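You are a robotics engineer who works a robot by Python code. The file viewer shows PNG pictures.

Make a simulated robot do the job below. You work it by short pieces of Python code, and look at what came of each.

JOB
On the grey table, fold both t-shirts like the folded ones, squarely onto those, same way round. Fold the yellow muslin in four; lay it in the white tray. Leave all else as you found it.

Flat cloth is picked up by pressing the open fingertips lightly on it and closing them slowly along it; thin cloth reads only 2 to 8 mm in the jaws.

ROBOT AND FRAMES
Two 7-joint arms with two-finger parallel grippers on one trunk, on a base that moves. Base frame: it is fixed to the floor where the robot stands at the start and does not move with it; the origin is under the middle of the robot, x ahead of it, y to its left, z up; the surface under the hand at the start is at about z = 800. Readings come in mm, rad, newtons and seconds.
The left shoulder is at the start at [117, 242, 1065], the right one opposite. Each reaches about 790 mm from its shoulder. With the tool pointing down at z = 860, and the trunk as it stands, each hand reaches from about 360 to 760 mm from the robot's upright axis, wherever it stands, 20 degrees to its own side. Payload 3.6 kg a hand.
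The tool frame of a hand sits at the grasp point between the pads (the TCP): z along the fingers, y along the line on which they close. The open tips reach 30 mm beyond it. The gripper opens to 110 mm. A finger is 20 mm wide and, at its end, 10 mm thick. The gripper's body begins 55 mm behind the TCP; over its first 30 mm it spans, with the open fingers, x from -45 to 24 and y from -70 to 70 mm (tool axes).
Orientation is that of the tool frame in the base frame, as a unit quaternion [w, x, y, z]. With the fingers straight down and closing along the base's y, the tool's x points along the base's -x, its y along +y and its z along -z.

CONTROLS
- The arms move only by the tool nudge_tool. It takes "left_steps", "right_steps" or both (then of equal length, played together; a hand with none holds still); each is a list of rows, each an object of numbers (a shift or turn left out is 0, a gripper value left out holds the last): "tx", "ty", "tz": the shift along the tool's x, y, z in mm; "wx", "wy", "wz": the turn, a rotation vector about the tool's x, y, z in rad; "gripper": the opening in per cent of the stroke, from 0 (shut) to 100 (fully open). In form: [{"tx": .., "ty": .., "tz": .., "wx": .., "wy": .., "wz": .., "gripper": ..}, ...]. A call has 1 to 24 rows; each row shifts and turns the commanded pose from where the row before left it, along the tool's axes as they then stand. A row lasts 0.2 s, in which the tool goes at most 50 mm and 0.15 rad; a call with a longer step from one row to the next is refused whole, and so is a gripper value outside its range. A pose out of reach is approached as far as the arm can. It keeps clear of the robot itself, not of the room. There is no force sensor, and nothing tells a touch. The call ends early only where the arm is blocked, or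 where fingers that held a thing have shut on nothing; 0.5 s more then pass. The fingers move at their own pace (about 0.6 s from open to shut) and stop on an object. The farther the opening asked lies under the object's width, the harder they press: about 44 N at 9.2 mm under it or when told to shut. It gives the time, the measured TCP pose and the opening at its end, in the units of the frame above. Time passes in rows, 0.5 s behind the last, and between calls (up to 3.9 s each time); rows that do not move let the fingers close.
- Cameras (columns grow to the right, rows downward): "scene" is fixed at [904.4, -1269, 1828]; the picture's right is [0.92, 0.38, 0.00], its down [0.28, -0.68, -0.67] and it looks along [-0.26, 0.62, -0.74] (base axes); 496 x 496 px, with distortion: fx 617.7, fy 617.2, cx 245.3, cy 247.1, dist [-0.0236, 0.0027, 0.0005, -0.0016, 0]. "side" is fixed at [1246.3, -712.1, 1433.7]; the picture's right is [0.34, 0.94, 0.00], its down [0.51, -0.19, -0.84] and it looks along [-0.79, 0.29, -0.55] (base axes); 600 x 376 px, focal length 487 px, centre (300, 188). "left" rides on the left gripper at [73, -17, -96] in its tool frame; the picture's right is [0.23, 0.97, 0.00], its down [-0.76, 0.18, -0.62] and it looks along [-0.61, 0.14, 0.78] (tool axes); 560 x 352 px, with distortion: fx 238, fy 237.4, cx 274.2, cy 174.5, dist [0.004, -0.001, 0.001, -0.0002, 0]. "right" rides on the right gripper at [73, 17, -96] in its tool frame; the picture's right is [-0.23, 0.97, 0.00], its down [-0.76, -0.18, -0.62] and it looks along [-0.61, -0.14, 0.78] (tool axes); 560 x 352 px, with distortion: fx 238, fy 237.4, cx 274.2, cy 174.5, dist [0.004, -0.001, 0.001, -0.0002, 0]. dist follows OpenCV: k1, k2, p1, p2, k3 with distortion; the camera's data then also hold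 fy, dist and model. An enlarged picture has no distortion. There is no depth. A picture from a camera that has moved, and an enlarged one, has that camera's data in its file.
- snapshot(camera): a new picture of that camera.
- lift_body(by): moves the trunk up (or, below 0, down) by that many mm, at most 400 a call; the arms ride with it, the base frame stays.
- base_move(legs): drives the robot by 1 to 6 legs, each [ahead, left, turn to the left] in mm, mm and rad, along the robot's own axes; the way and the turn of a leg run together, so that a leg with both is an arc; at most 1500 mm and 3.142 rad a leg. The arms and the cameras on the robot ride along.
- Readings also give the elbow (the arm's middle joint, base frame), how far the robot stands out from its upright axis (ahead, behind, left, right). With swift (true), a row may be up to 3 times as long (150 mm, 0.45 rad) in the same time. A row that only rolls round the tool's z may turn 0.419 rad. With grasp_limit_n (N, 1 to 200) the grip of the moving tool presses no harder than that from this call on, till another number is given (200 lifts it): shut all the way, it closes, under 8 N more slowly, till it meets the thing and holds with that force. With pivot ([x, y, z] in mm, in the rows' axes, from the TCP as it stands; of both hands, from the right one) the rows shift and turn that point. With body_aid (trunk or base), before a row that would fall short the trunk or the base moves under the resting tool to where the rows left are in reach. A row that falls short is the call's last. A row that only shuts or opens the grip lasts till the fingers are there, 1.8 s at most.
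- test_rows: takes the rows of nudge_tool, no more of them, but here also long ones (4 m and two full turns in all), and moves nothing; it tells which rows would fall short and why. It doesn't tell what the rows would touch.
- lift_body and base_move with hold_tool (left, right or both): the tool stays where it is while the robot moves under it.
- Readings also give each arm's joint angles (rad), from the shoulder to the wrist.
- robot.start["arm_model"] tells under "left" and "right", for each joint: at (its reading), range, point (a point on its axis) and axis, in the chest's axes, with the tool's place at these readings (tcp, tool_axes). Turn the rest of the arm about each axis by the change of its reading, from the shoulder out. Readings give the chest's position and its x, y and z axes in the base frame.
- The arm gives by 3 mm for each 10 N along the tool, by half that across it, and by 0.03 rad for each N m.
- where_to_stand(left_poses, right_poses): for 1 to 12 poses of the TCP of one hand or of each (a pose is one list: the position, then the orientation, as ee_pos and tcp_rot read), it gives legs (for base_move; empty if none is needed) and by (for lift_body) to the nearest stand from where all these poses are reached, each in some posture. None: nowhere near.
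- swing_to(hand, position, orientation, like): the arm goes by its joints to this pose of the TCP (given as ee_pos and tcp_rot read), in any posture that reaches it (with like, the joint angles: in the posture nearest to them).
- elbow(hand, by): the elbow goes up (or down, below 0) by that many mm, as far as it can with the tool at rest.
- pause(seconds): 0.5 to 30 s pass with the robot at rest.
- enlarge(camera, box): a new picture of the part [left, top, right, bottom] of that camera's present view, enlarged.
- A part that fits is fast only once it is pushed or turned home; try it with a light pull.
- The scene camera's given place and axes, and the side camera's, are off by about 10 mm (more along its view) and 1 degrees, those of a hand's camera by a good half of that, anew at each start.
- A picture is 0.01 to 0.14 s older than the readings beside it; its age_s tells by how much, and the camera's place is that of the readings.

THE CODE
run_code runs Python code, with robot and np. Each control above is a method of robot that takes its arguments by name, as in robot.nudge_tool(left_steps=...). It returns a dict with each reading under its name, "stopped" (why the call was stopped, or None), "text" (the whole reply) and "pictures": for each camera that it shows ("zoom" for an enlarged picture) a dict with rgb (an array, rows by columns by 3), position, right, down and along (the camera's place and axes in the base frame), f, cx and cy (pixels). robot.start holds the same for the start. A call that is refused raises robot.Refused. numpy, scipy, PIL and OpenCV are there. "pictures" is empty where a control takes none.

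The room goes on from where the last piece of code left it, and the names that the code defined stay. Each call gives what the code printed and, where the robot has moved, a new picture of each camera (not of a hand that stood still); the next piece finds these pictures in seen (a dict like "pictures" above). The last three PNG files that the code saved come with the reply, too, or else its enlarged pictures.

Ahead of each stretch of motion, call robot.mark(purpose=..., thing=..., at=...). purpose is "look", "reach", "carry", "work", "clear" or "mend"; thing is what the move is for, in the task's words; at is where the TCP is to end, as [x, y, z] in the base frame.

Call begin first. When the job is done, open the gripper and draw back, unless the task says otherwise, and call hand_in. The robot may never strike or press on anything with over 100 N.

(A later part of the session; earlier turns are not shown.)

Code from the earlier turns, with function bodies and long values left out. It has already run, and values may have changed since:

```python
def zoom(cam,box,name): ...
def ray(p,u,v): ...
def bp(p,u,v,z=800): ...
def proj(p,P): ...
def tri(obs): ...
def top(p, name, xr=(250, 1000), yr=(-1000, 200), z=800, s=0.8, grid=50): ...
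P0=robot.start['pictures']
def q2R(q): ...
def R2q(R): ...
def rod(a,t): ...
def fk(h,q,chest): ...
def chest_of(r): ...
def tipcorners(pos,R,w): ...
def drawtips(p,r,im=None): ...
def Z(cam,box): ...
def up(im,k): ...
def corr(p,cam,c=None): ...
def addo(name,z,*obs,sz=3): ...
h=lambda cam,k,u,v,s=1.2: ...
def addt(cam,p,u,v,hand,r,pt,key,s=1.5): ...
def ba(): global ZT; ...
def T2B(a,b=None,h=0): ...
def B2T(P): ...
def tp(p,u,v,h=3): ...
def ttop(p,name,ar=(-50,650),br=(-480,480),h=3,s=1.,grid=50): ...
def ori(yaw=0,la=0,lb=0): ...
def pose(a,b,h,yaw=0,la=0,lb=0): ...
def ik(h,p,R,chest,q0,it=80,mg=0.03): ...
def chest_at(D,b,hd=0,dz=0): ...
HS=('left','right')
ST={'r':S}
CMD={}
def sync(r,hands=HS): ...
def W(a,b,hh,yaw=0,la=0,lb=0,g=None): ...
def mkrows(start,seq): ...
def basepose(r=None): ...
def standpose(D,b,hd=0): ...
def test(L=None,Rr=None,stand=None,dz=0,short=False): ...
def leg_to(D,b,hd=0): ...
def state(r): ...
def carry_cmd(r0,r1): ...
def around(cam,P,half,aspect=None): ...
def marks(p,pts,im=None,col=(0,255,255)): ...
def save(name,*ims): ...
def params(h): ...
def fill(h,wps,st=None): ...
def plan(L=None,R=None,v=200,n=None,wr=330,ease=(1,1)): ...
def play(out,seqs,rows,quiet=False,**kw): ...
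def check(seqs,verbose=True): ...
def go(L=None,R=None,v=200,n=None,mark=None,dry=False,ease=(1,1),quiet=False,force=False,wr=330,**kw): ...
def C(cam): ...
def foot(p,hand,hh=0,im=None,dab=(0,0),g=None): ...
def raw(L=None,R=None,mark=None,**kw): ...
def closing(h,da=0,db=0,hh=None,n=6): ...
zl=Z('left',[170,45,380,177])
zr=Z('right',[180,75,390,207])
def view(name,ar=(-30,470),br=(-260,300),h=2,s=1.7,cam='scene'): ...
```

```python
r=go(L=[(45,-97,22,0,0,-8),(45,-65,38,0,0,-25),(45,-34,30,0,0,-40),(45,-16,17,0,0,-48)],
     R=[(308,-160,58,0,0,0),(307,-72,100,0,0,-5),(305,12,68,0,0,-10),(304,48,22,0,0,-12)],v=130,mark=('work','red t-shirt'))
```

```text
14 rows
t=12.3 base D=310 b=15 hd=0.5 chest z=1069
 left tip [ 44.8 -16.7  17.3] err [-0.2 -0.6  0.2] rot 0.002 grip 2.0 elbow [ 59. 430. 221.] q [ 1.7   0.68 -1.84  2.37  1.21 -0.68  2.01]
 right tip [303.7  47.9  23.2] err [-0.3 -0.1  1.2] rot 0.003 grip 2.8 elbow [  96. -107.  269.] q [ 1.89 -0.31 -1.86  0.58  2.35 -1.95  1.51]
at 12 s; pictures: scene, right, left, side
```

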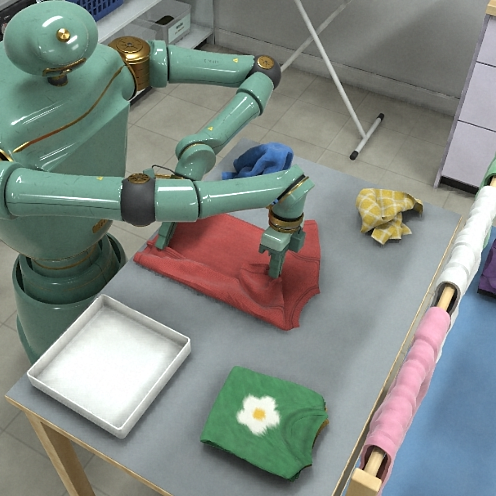

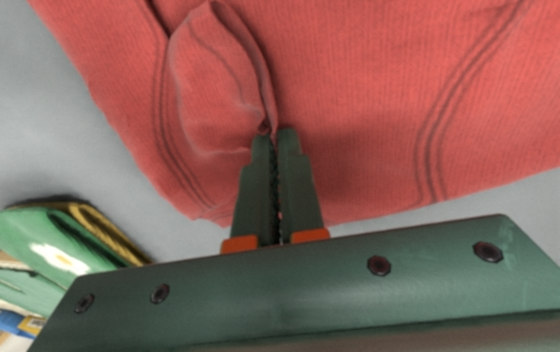

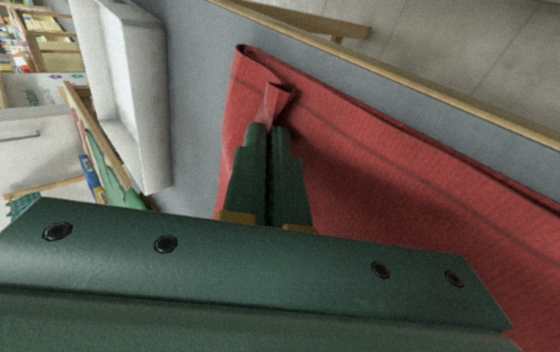

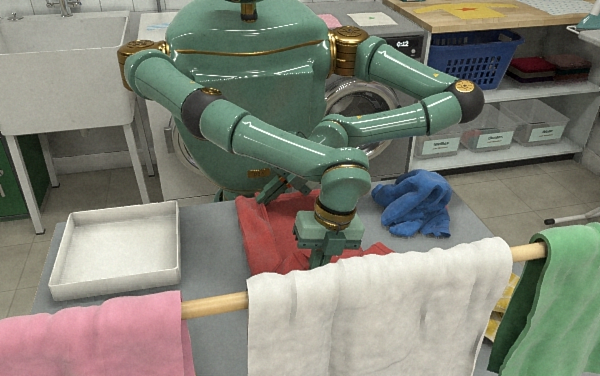

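```python
z=view('t1',br=(-150,280),h=5); save('z1',up(Z('scene',[125,200,335,340])['rgb'],2))
zl=Z('left',[170,30,380,162]); zr=Z('right',[90,0,390,190]); save('z2',zl['rgb'],zr['rgb'])
pl,pr=C('left'),C('right')
print(tp(pl,237,45,4),tp(pl,220,200,4),tp(pr,28,0,4),tp(pr,195,218,4),tp(pr,100,108,4))
```

```text
[ 10.9 -71.9   4. ] [151.7 -68.5   4. ] [208.3 -78.    4. ] [393.8 -62.9   4. ] [272.  -81.9   4. ]
at 12 s; pictures: t1.png, z1.png, z2.png
```

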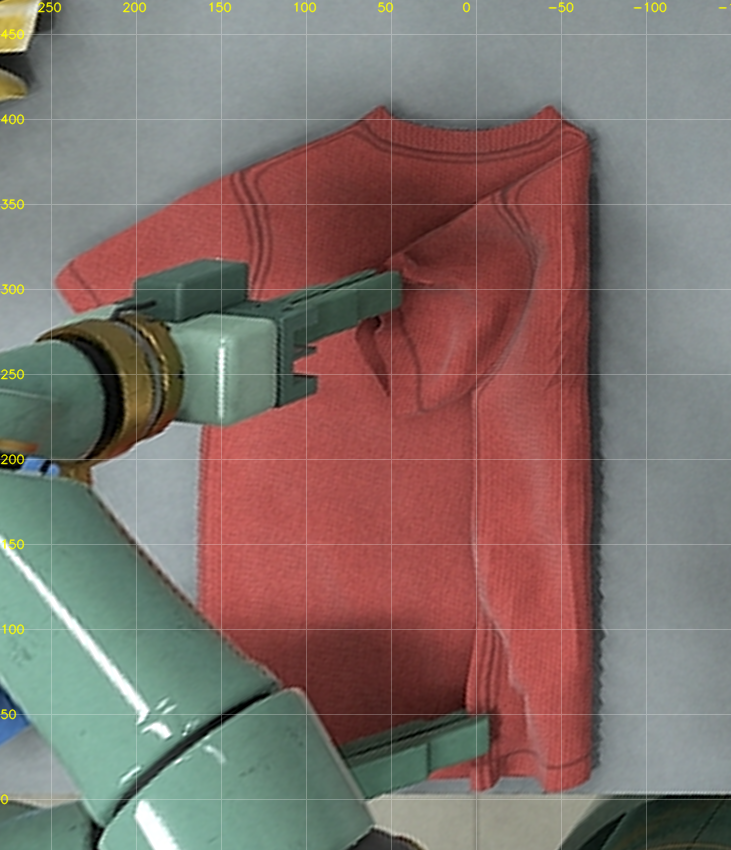

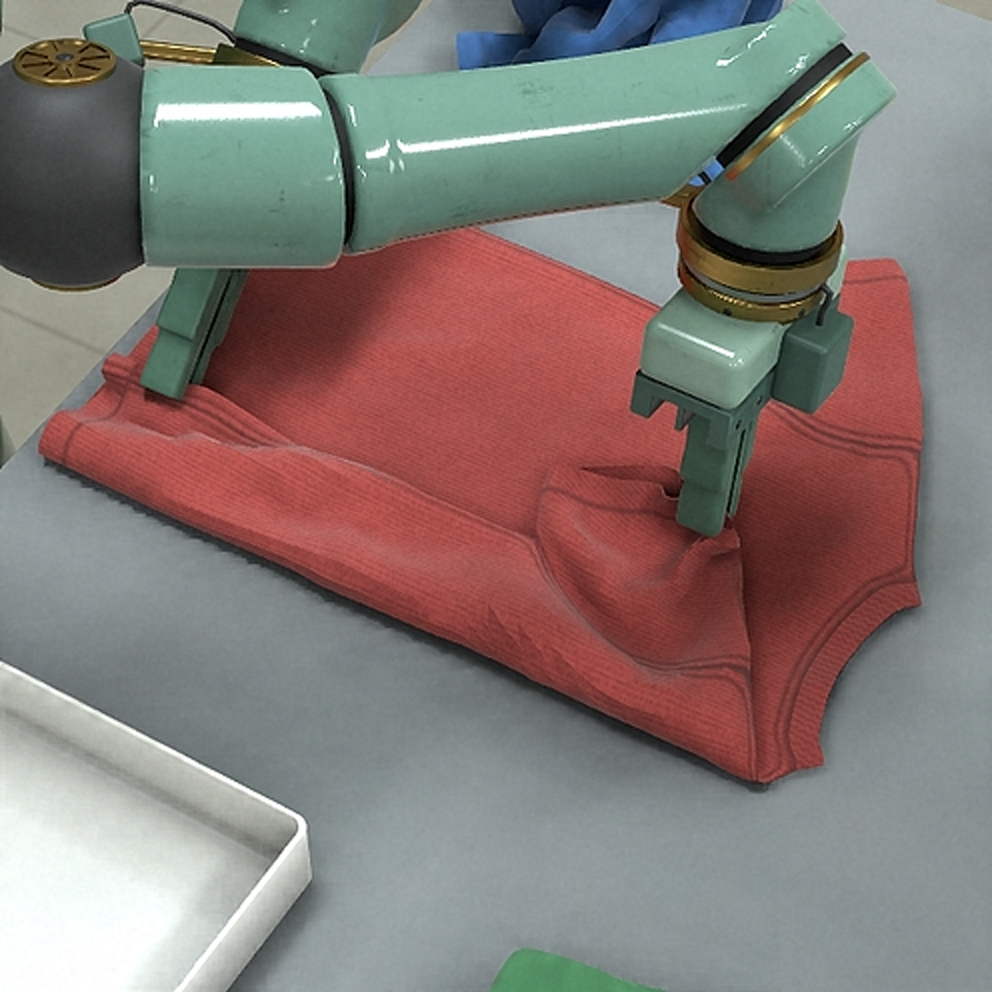

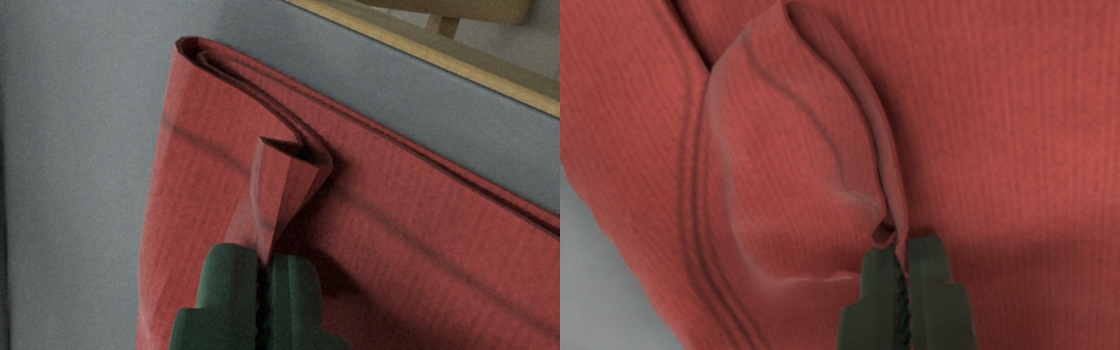

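```python
robot.mark(purpose='clear',thing='red t-shirt',at=[float(x) for x in W(45,35,55,0,0,-45)[0]])
r=raw(L=[(45,-11,16),(45,-5,16),(45,-3,18,None,None,None,18),(45,0,20,None,None,None,22),(45,15,28),(45,38,50,0,0,-45,28)],
      R=[(304,51,21),(304,54,21),(304,55,22,None,None,None,18),(304,55,24,None,None,None,24),(300,60,38),(292,58,62,0,0,-8,28)],quiet=True)
L=[(70,110,110,0,0,-20,36),(190,215,140,0,0,0,40),(290,230,75),(304,229,30)]
R=[(275,30,110,0,0,0,32),(190,30,125),(75,120,85),(45,154,35)]
r=go(L=L,R=R,v=220,mark=('reach','red t-shirt'),ease=(0,1))
```

```text
14 rows
t=17.2 base D=310 b=15 hd=0.5 chest z=1069
 left tip [303.6 228.5  30.2] err [-0.5 -0.4  0.2] rot 0.005 grip 39.2 elbow [ 77. 398. 318.] q [ 2.08  0.56 -2.    1.39  2.29 -1.56  1.2 ]
 right tip [ 44.5 153.7  35.5] err [-0.5 -0.4  0.5] rot 0.003 grip 30.8 elbow [  91. -120.  339.] q [ 2.13 -0.26 -1.81  1.65  2.26 -1.48  2.27]
at 17 s; pictures: scene, right, left, side
```

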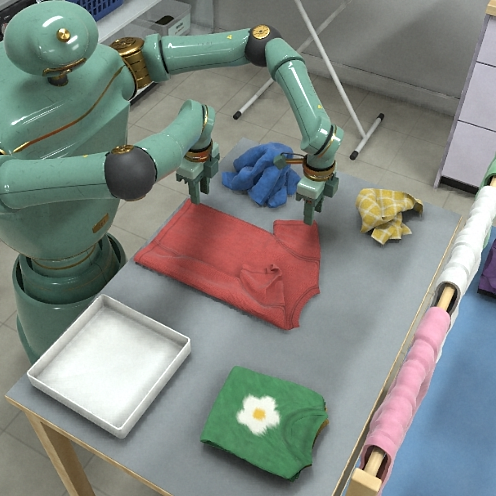

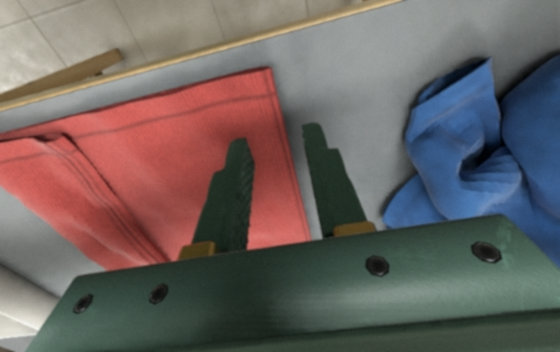

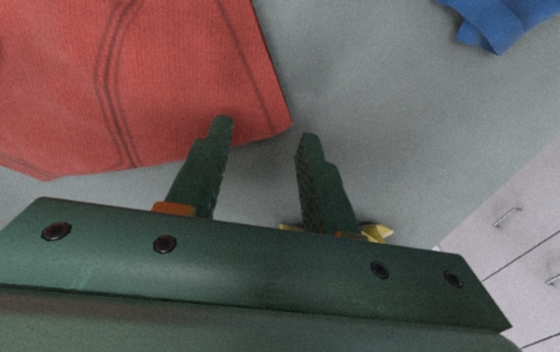

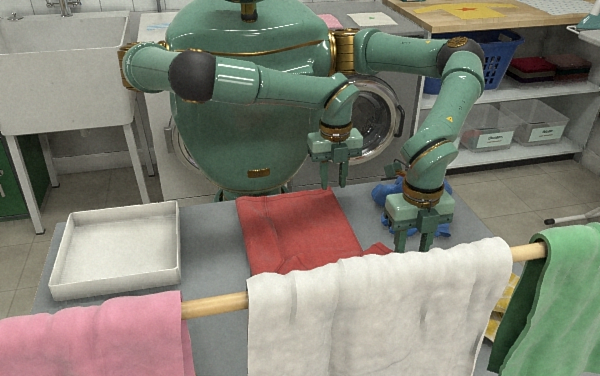

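```python
z=view('t1',br=(-150,280),h=5); save('z1',up(Z('scene',[125,200,335,340])['rgb'],2))
pl,pr=C('left'),C('right')
print(tp(pl,292,125,1),tp(pl,50,180,1),tp(pr,271,67,7),tp(pr,310,238,7))
zl=corr(Z('left',[170,45,380,177]),'left'); zr=corr(Z('right',[180,55,390,187]),'right')
save('z2',foot(zl,'left'),foot(zr,'right',5))
```

```text
[306.2 247.3   1. ] [399.9  66.9   1. ] [  9.7 158.5   7. ] [176.  158.6   7. ]
at 17 s; pictures: t1.png, z1.png, z2.png
```

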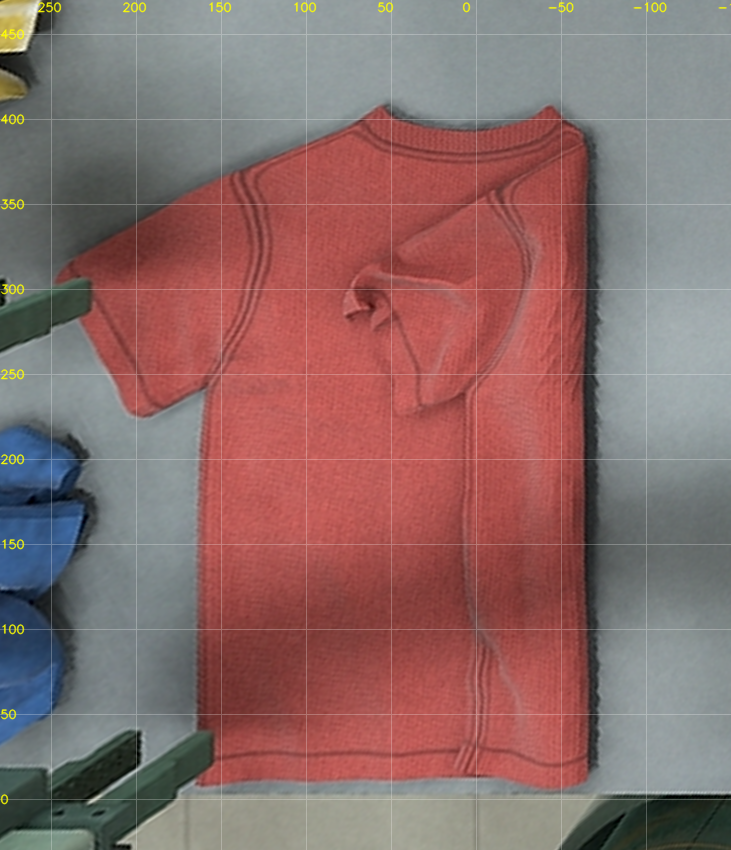

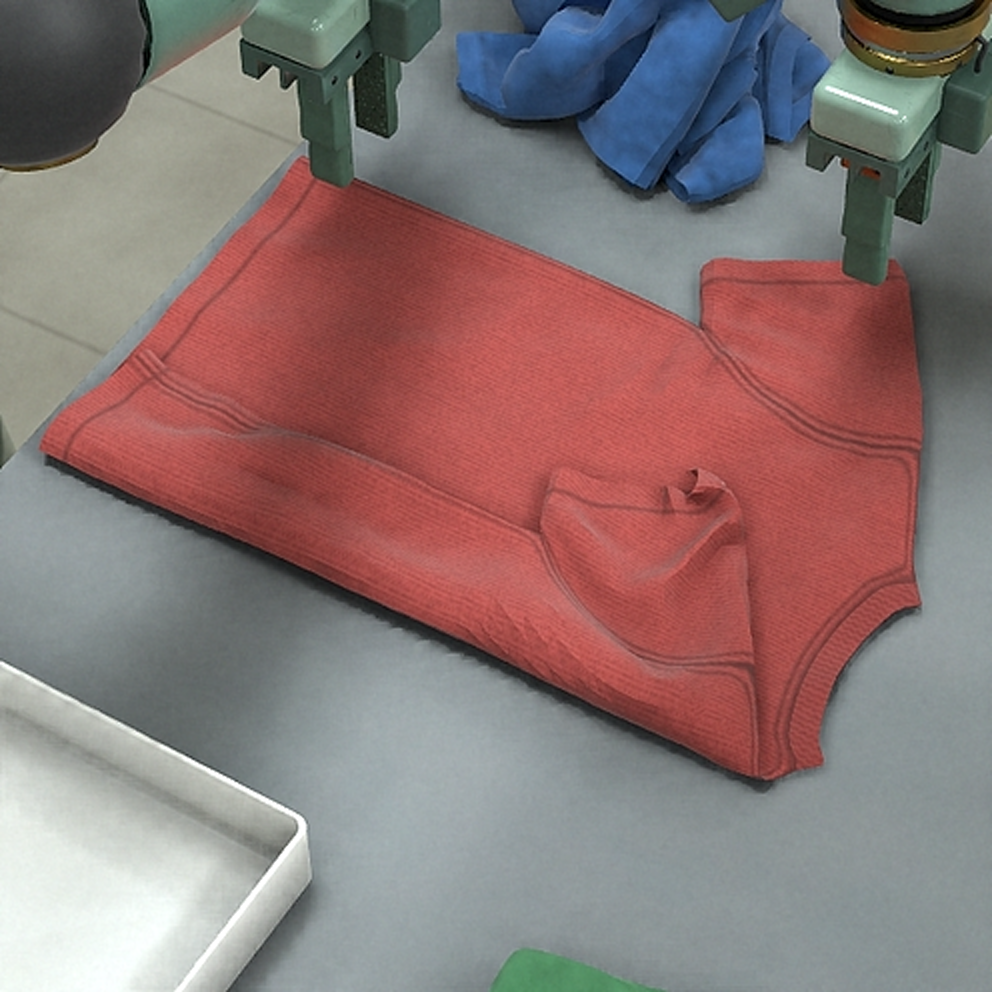

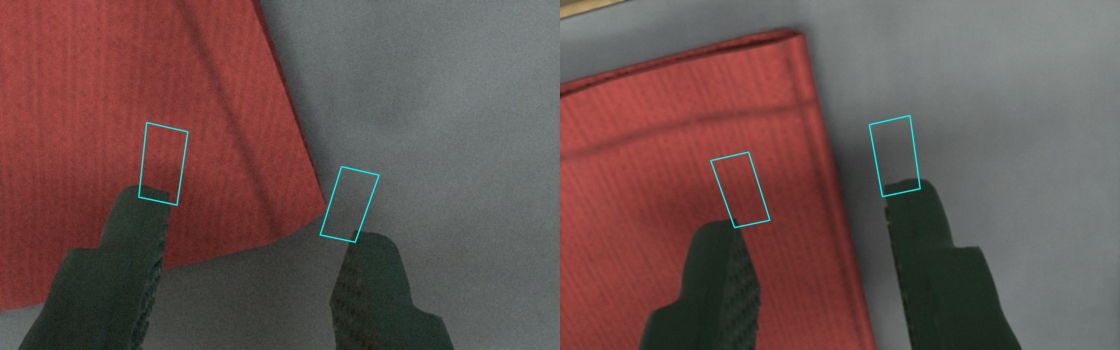

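```python
r=go(L=[(305,233,10,0,0,0,30),(305,233,-2.5)],R=[(45,148,15,0,0,0,28),(45,148,2.5)],v=60,mark=('reach','red t-shirt'))
def press_fix(hands,want=2.2):
    o={}
    for h in hands:
        e=ST['r'][h+'_ee_pos'][2]-CMD[h][0][2]; o[h]=(e,params(h)[2]+e-want)
    return o
pf=press_fix(HS); print(pf)
if all(pf[h][0]>1.0 for h in HS):
    r=raw(L=closing('left',0,-14,pf['left'][1],5),R=closing('right',0,-13,pf['right'][1],5))
    zl=Z('left',[170,45,380,177]); zr=Z('right',[180,55,390,187]); save('z1',zl['rgb'],zr['rgb']); z=view('t1',br=(-150,280),h=5)
```

```text
5 rows
t=18.7 base D=310 b=15 hd=0.5 chest z=1069
 left tip [305.1 232.5  -1.4] err [ 0.  -0.4  1.1] rot 0.004 grip 28.8 elbow [ 80. 398. 300.] q [ 2.01  0.56 -2.    1.36  2.23 -1.5   1.18]
 right tip [ 45.3 148.2   3.3] err [0.3 0.1 0.8] rot 0.004 grip 28.0 elbow [  96. -120.  320.] q [ 2.06 -0.26 -1.86  1.66  2.17 -1.43  2.27]
{'left': (np.float64(1.1000000000000227), np.float64(-3.5999999999999774)), 'right': (np.float64(0.7999999999999545), np.float64(1.0999999999999543))}
at 19 s; pictures: scene, right, left, side
```

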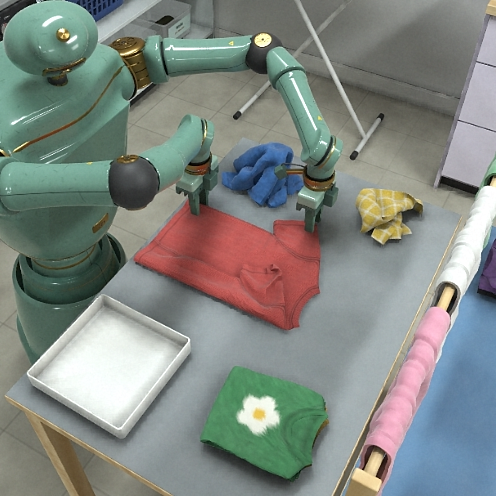

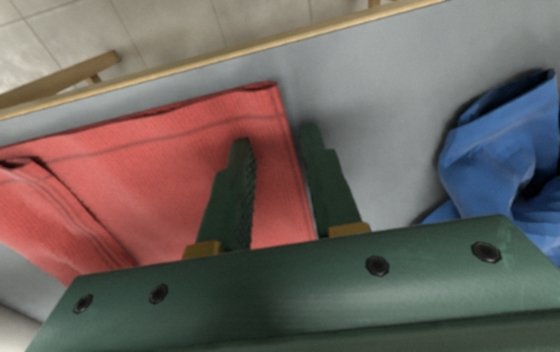

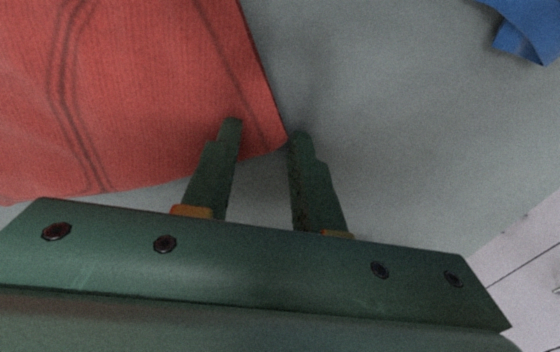

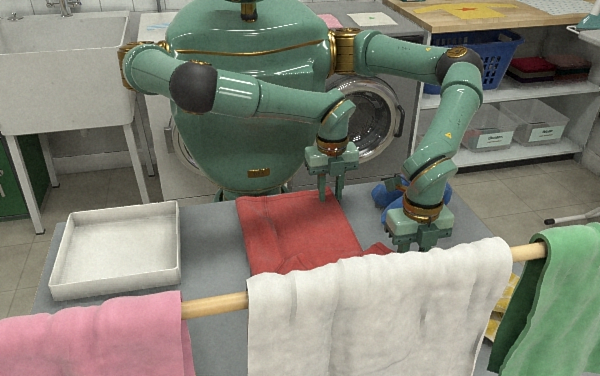

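```python
print(params('left').round(1), params('right').round(1))
Lc=[(305,233,-4.3)]+closing('left',0,-14,-4.3,5); Rc_=[(45,148,0.3)]+closing('right',0,-13,0.3,5)
r=raw(L=Lc,R=Rc_,mark=('reach','red t-shirt'))
zl=Z('left',[170,45,380,177]); zr=Z('right',[180,55,390,187]); save('z1',zl['rgb'],zr['rgb']); z=view('t1',br=(-150,280),h=5)
```

```text
[305.  233.   -2.5  -0.    0.    0.   30. ] [ 45.  148.    2.5  -0.    0.    0.   28. ]
7 rows
t=20.3 base D=310 b=15 hd=0.5 chest z=1069
 left tip [305.2 220.3  -1.5] err [0.2 1.3 2.8] rot 0.003 grip 2.4 elbow [ 84. 390. 300.] q [ 2.01  0.53 -2.    1.36  2.23 -1.5   1.2 ]
 right tip [ 43.9 136.3   2.5] err [-1.1  1.2  2.2] rot 0.005 grip 2.4 elbow [  99. -131.  322.] q [ 2.07 -0.22 -1.87  1.72  2.15 -1.41  2.28]
at 20 s; pictures: scene, right, left, side, z1.png, t1.png
```

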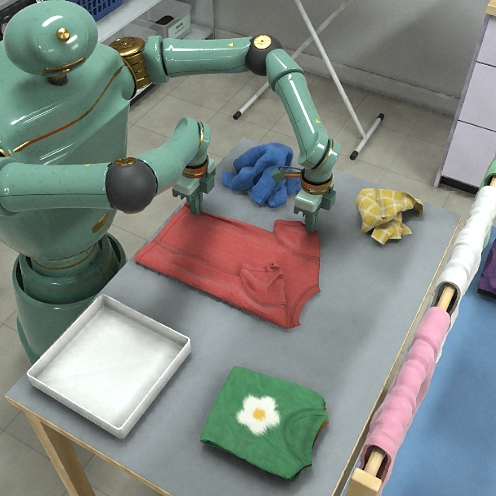

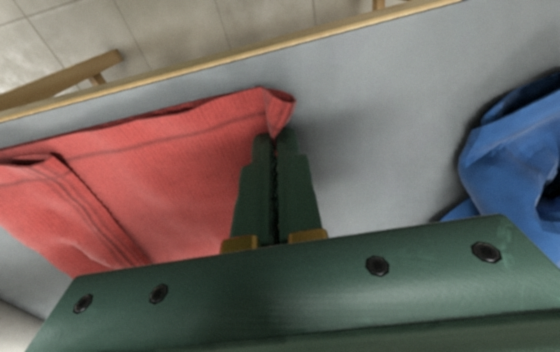

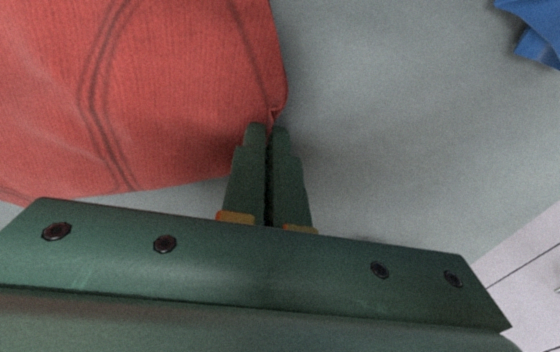

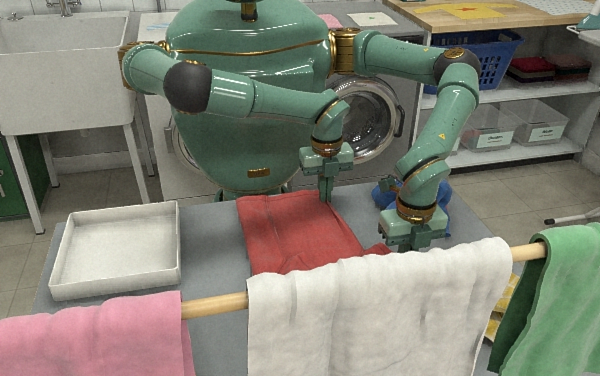

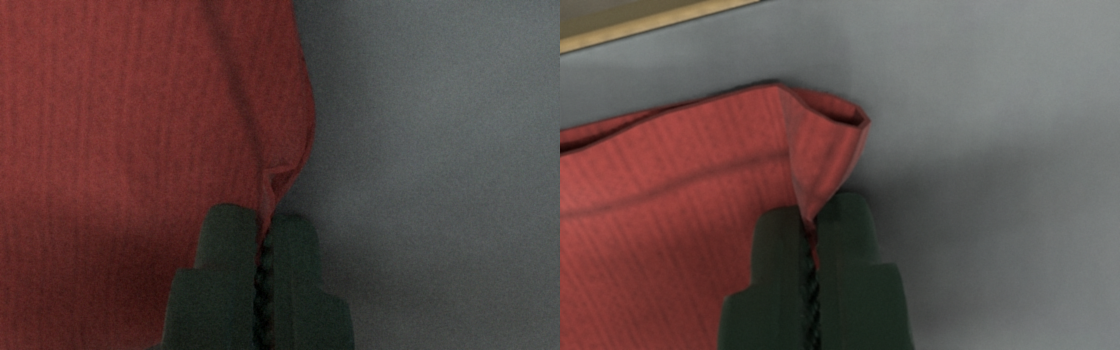

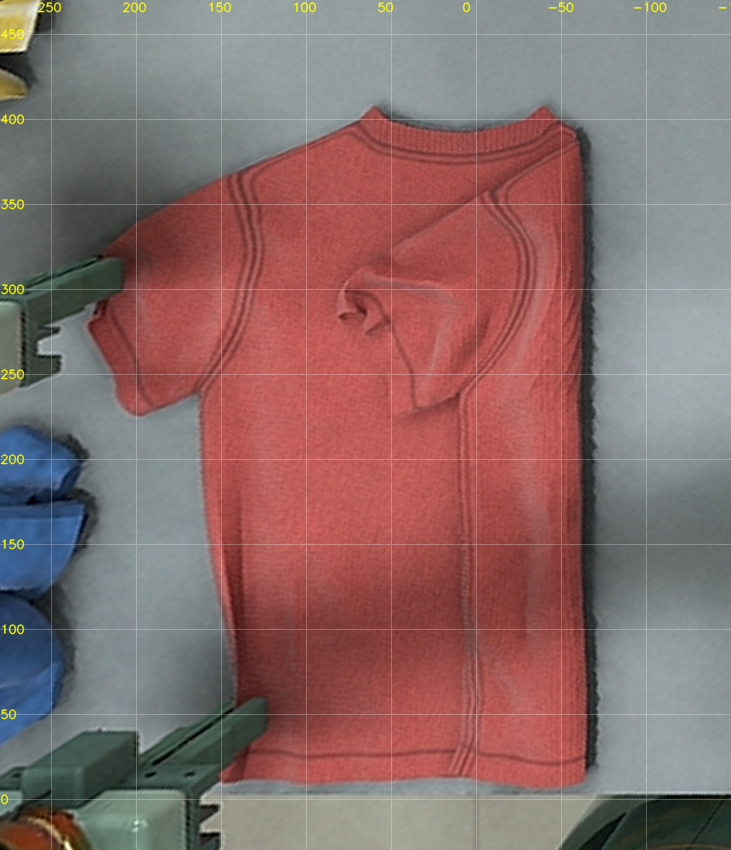

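```python
r=go(R=[(45,125,25,0,0,8),(45,93,42,0,0,25),(45,61,34,0,0,40),(45,43,20,0,0,48)],
     L=[(305,194,56,0,0,0),(305,97,100,0,0,5),(305,4,66,0,0,9),(305,-33,22,0,0,11)],v=130,mark=('work','red t-shirt','left'))
z=view('t1',br=(-150,200),h=6); save('z1',up(Z('scene',[125,200,335,340])['rgb'],2))
```

```text
15 rows
t=24.5 base D=310 b=15 hd=0.5 chest z=1069
 left tip [305.  -32.9  23.2] err [-0.   0.   1.2] rot 0.003 grip 2.0 elbow [ 84. 112. 264.] q [ 1.87 -0.39 -1.87  0.44  2.37 -1.95  1.44]
 right tip [45.5 42.4 20.9] err [ 0.5 -0.6  0.9] rot 0.001 grip 2.4 elbow [  58. -408.  206.] q [ 1.64  0.7  -1.75  2.38  1.25 -0.75  2.  ]
at 25 s; pictures: scene, right, left, side, t1.png, z1.png
```

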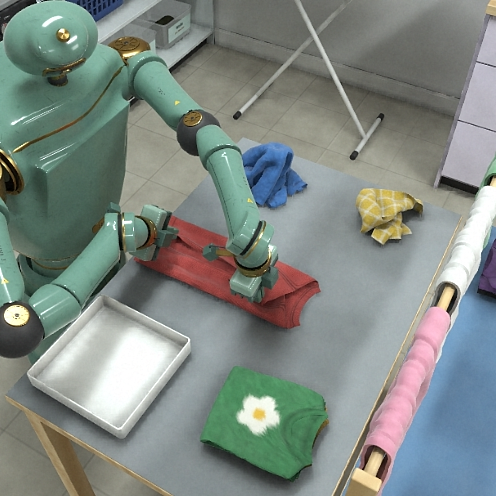

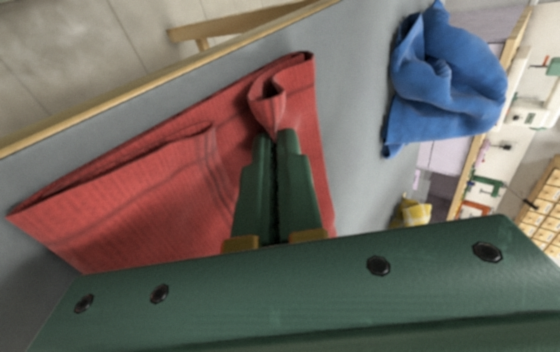

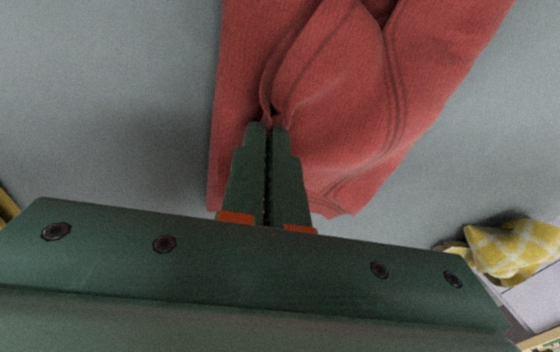

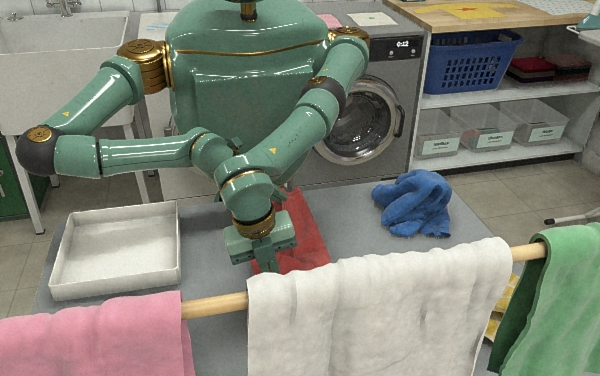

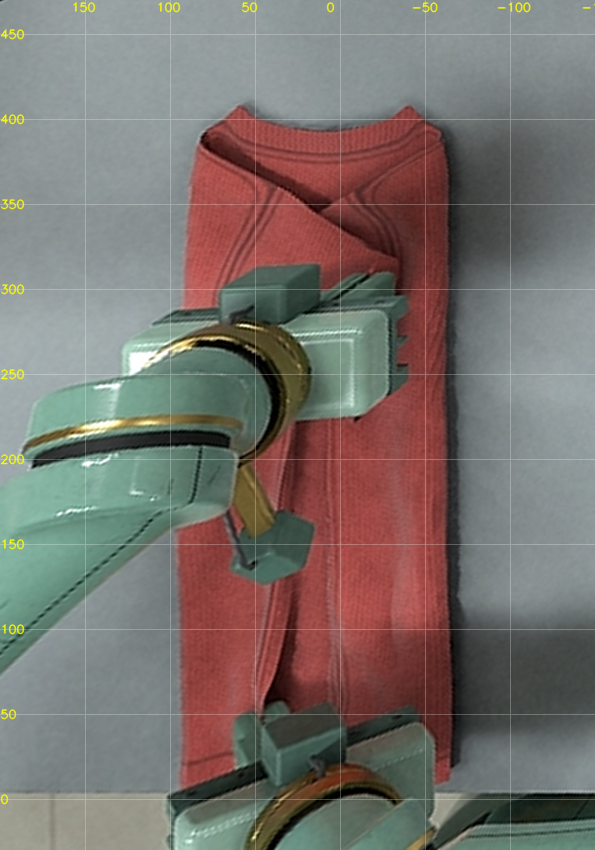

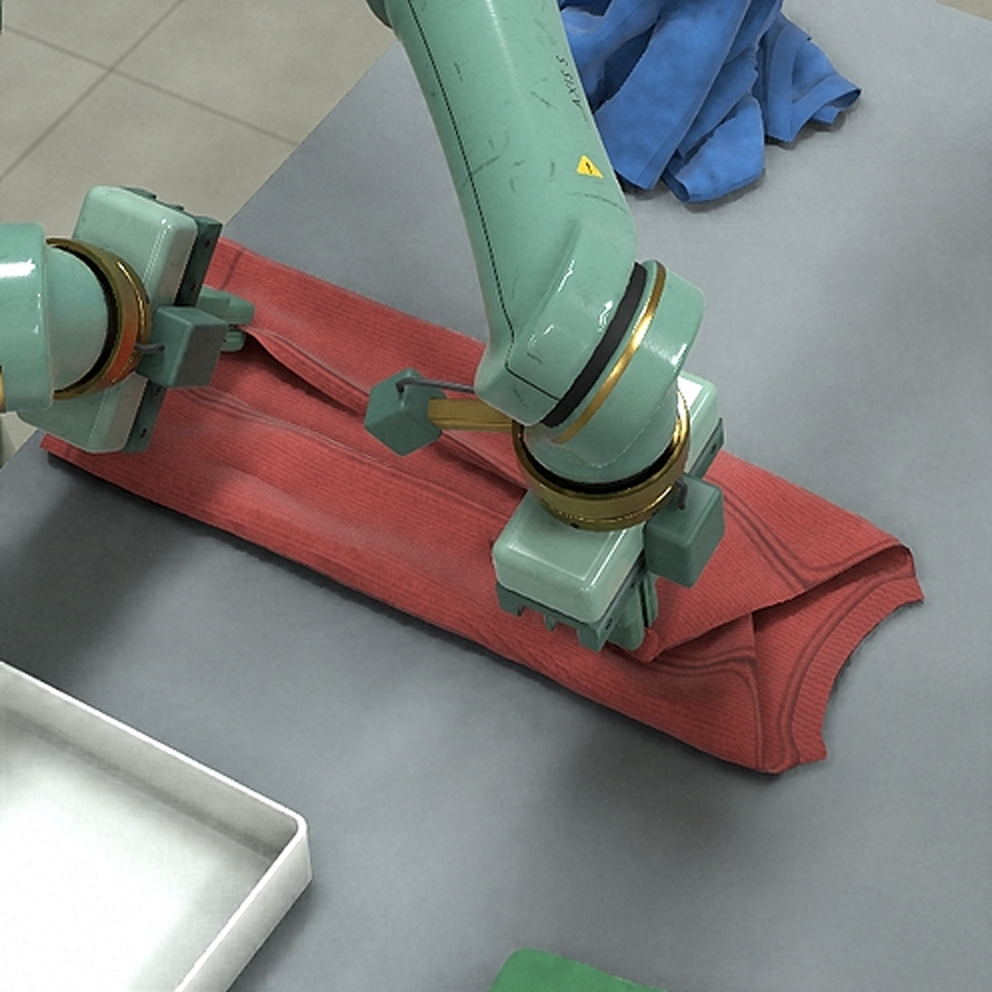

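```python
robot.mark(purpose='clear',thing='red t-shirt',at=[float(x) for x in W(45,-2,55,0,0,45)[0]])
r=raw(R=[(45,39,19),(45,37,21,None,None,None,18),(45,34,23,None,None,None,22),(45,20,30),(45,-2,54,0,0,45,28)],
      L=[(305,-35,21),(305,-35,22,None,None,None,18),(305,-35,24,None,None,None,24),(301,-37,38),(290,-32,62,0,0,8,28)],quiet=True)
L=[(240,30,105,-25,0,2,30),(120,85,100,-70,0,0),(40,78,60,-90),(22,74,32,-90)]
R=[(50,-50,85,20,0,30,30),(45,-70,90,65,0,8),(28,-48,62,90,0,0),(22,-42,36,90)]
r=go(L=L,R=R,v=230,mark=('reach','red t-shirt'),ease=(0,1))
z=view('t1',br=(-150,200),h=6)
```

```text
18 rows
t=30.3 base D=310 b=15 hd=0.5 chest z=1069
 left tip [21.8 74.  32.8] err [-0.2 -0.   0.8] rot 0.003 grip 28.4 elbow [102. 352. 251.] q [ 1.8   0.4  -1.58  2.37  2.15 -1.94  1.01]
 right tip [ 21.8 -42.3  37.1] err [-0.2 -0.3  1.1] rot 0.003 grip 30.4 elbow [ 103. -311.  330.] q [ 2.08  0.36 -1.8   2.36  2.09 -1.56  0.86]
at 30 s; pictures: scene, right, left, side, t1.png
```

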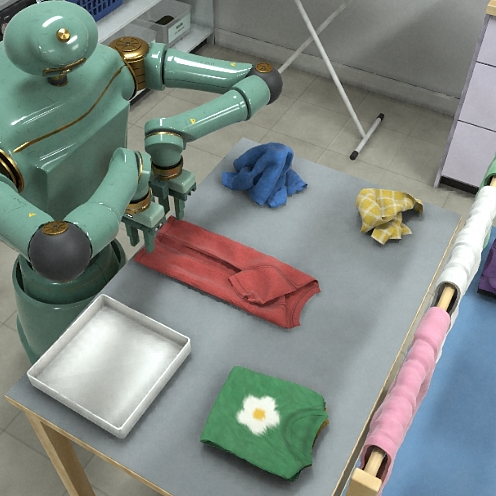

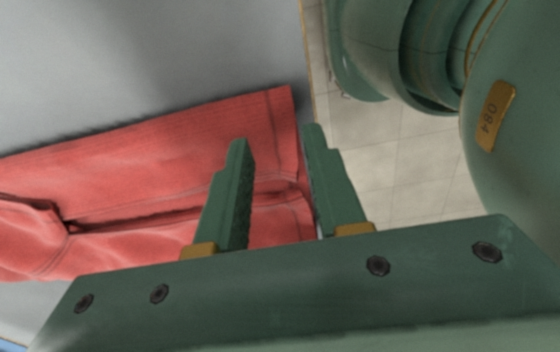

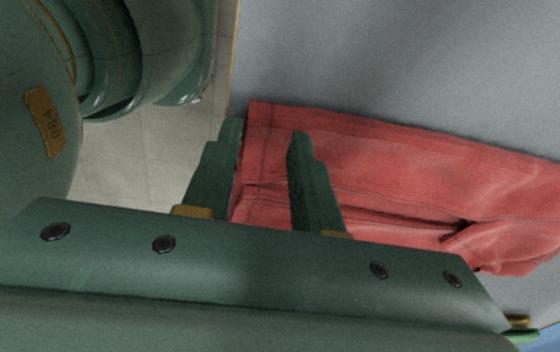

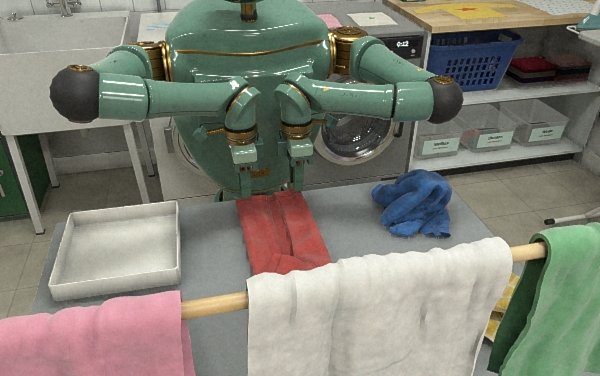

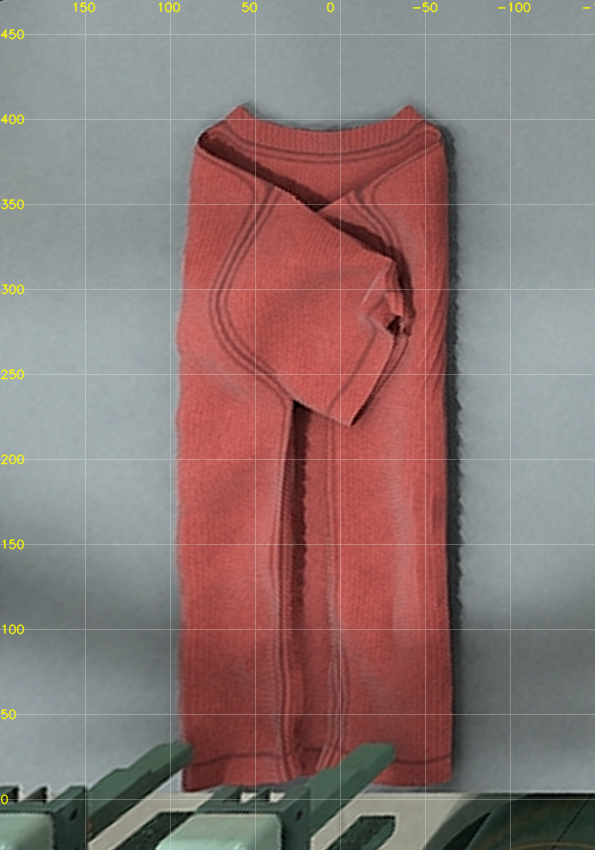

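```python
pl,pr=C('left'),C('right')
print(tp(pl,249,99,3),tp(pl,232,215,3),tp(pr,290,85,8),tp(pr,314,235,8))
zl=corr(Z('left',[170,75,380,207]),'left'); zr=corr(Z('right',[180,65,390,197]),'right')
save('z2',foot(zl,'left'),foot(zr,'right',4))
save('z1',Z('scene',[215,240,325,335])['rgb'],Z('left',[400,160,560,290])['rgb'],Z('right',[0,160,160,290])['rgb'])
```

```text
[ 9.1 82.8  3. ] [ 12.  -31.8   3. ] [ 10.2 -63.8   8. ] [14.4 86.5  8. ]
at 30 s; pictures: z2.png, z1.png
```

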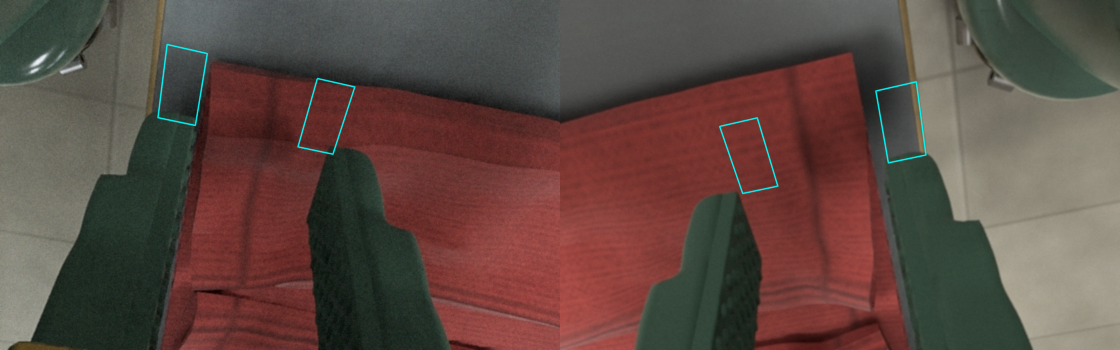

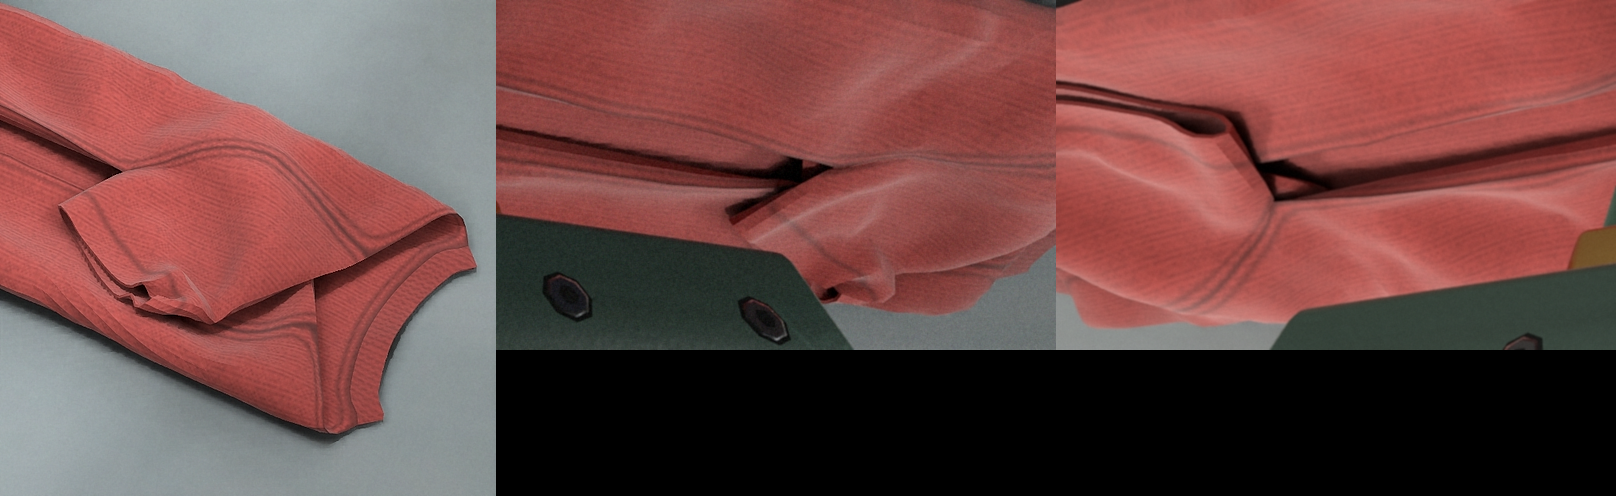

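```python
r=go(L=[(21.5,68,12),(21.5,68,-3.5)],R=[(23,-45,16),(23,-45,1)],v=60,mark=('reach','red t-shirt'))
pf=press_fix(HS,2.5); print(pf)
def pinch(d,want=2.5,n=5):
    pf=press_fix(list(d),want); kw={}
    for h,(da,db) in d.items():
        e,hh=pf[h]; p=params(h)
        if e<1.3: hh=p[2]-2.8
        kw['L' if h=='left' else 'R']=[(p[0],p[1],hh)]+closing(h,da,db,hh,n)
    return raw(**kw)
r=pinch({'left':(13,0),'right':(13,0)})
zl=Z('left',[170,55,380,187]); zr=Z('right',[180,55,390,187]); save('z1',zl['rgb'],zr['rgb'])
```

```text
5 rows
t=32.2 base D=310 b=15 hd=0.5 chest z=1069
 left tip [21.1 68.2  1. ] err [-0.7  0.2  4.5] rot 0.010 grip 28.4 elbow [100. 346. 220.] q [ 1.7   0.39 -1.62  2.35  2.03 -1.95  1.02]
 right tip [ 23.4 -44.9   4.4] err [ 0.1 -0.   3.4] rot 0.010 grip 28.0 elbow [ 108. -310.  303.] q [ 2.    0.36 -1.86  2.35  1.95 -1.55  0.87]
{'left': (np.float64(4.5), np.float64(-1.5)), 'right': (np.float64(3.3999999999999773), np.float64(1.8999999999999773))}
7 rows
t=33.7 base D=311 b=15 hd=0.5 chest z=1069
 left tip [32.5 68.   1.3] err [-2.1  0.   2.8] rot 0.006 grip 3.6 elbow [ 99. 350. 219.] q [ 1.7   0.4  -1.6   2.31  2.04 -1.95  0.96]
 right tip [ 33.5 -45.2   5. ] err [-2.5 -0.2  3.1] rot 0.004 grip 3.2 elbow [ 107. -315.  302.] q [ 2.    0.37 -1.86  2.32  1.97 -1.55  0.82]
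at 34 s; pictures: scene, right, left, side, z1.png
```

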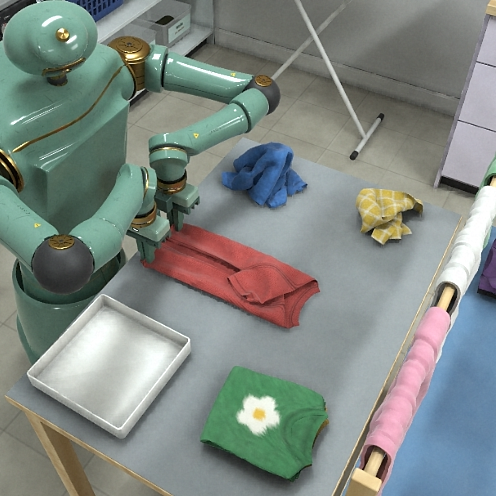

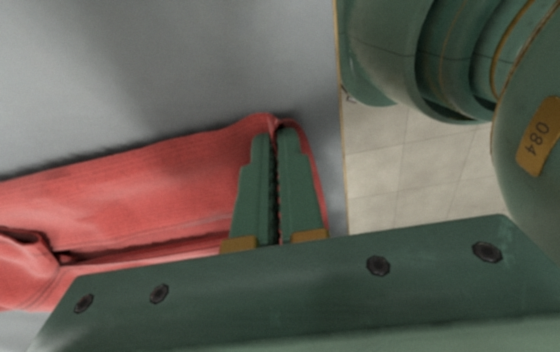

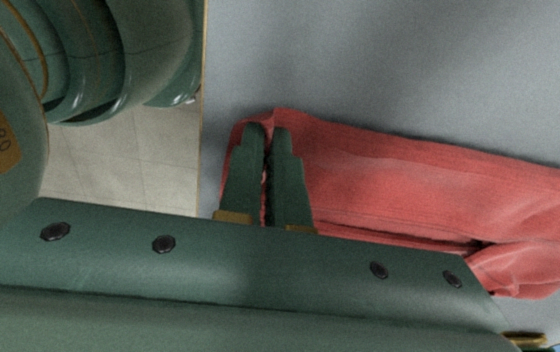

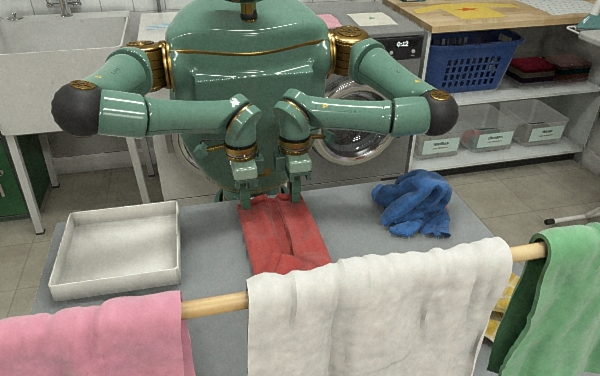

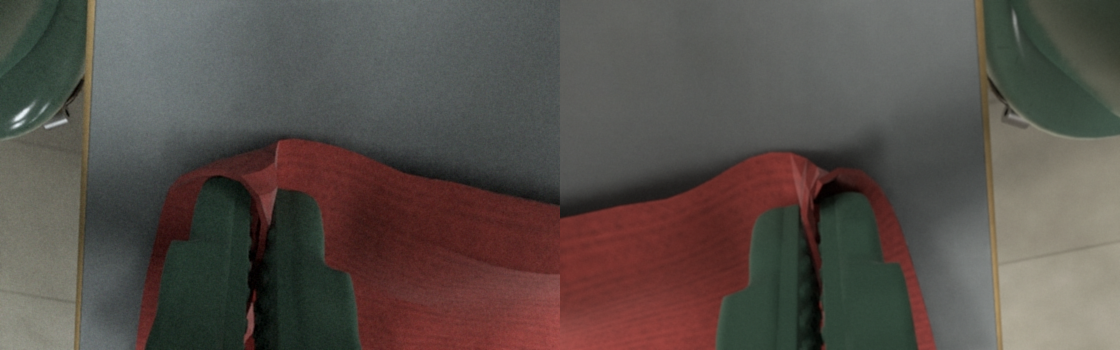

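```python
arc=[(45,25,0),(85,85,0),(145,128,0),(212,142,0),(295,120,3),(358,66,7),(386,22,10)]
L=[(a,68-2*i/6,hh,-90,la) for i,(a,hh,la) in enumerate(arc)]; R=[(a,-45-2*i/6,hh+4,90,la) for i,(a,hh,la) in enumerate(arc)]
if go(L=L,R=R,v=170,dry=True):
    r=go(L=L,R=R,v=170,mark=('work','red t-shirt'))
    z=view('t1',ar=(150,470),br=(-150,200),h=8,s=2); save('z1',up(Z('scene',[195,215,345,350])['rgb'],1.5))
```

```text
test: 16 rows; every row is in reach
16 rows
t=37.4 base D=310 b=15 hd=0.5 chest z=1070
 left tip [385.6  66.6  23.2] err [-0.4  0.6  1.3] rot 0.002 grip 3.6 elbow [114. 238. 222.] q [ 1.68  0.04 -1.27  0.81  1.73 -1.86 -0.25]
 right tip [386.1 -47.1  27.8] err [ 0.1 -0.2  1.9] rot 0.005 grip 3.2 elbow [ 121. -227.  262.] q [ 1.84  0.09 -1.64  0.86  2.   -1.66 -0.29]
at 38 s; pictures: scene, right, left, side, t1.png, z1.png
```

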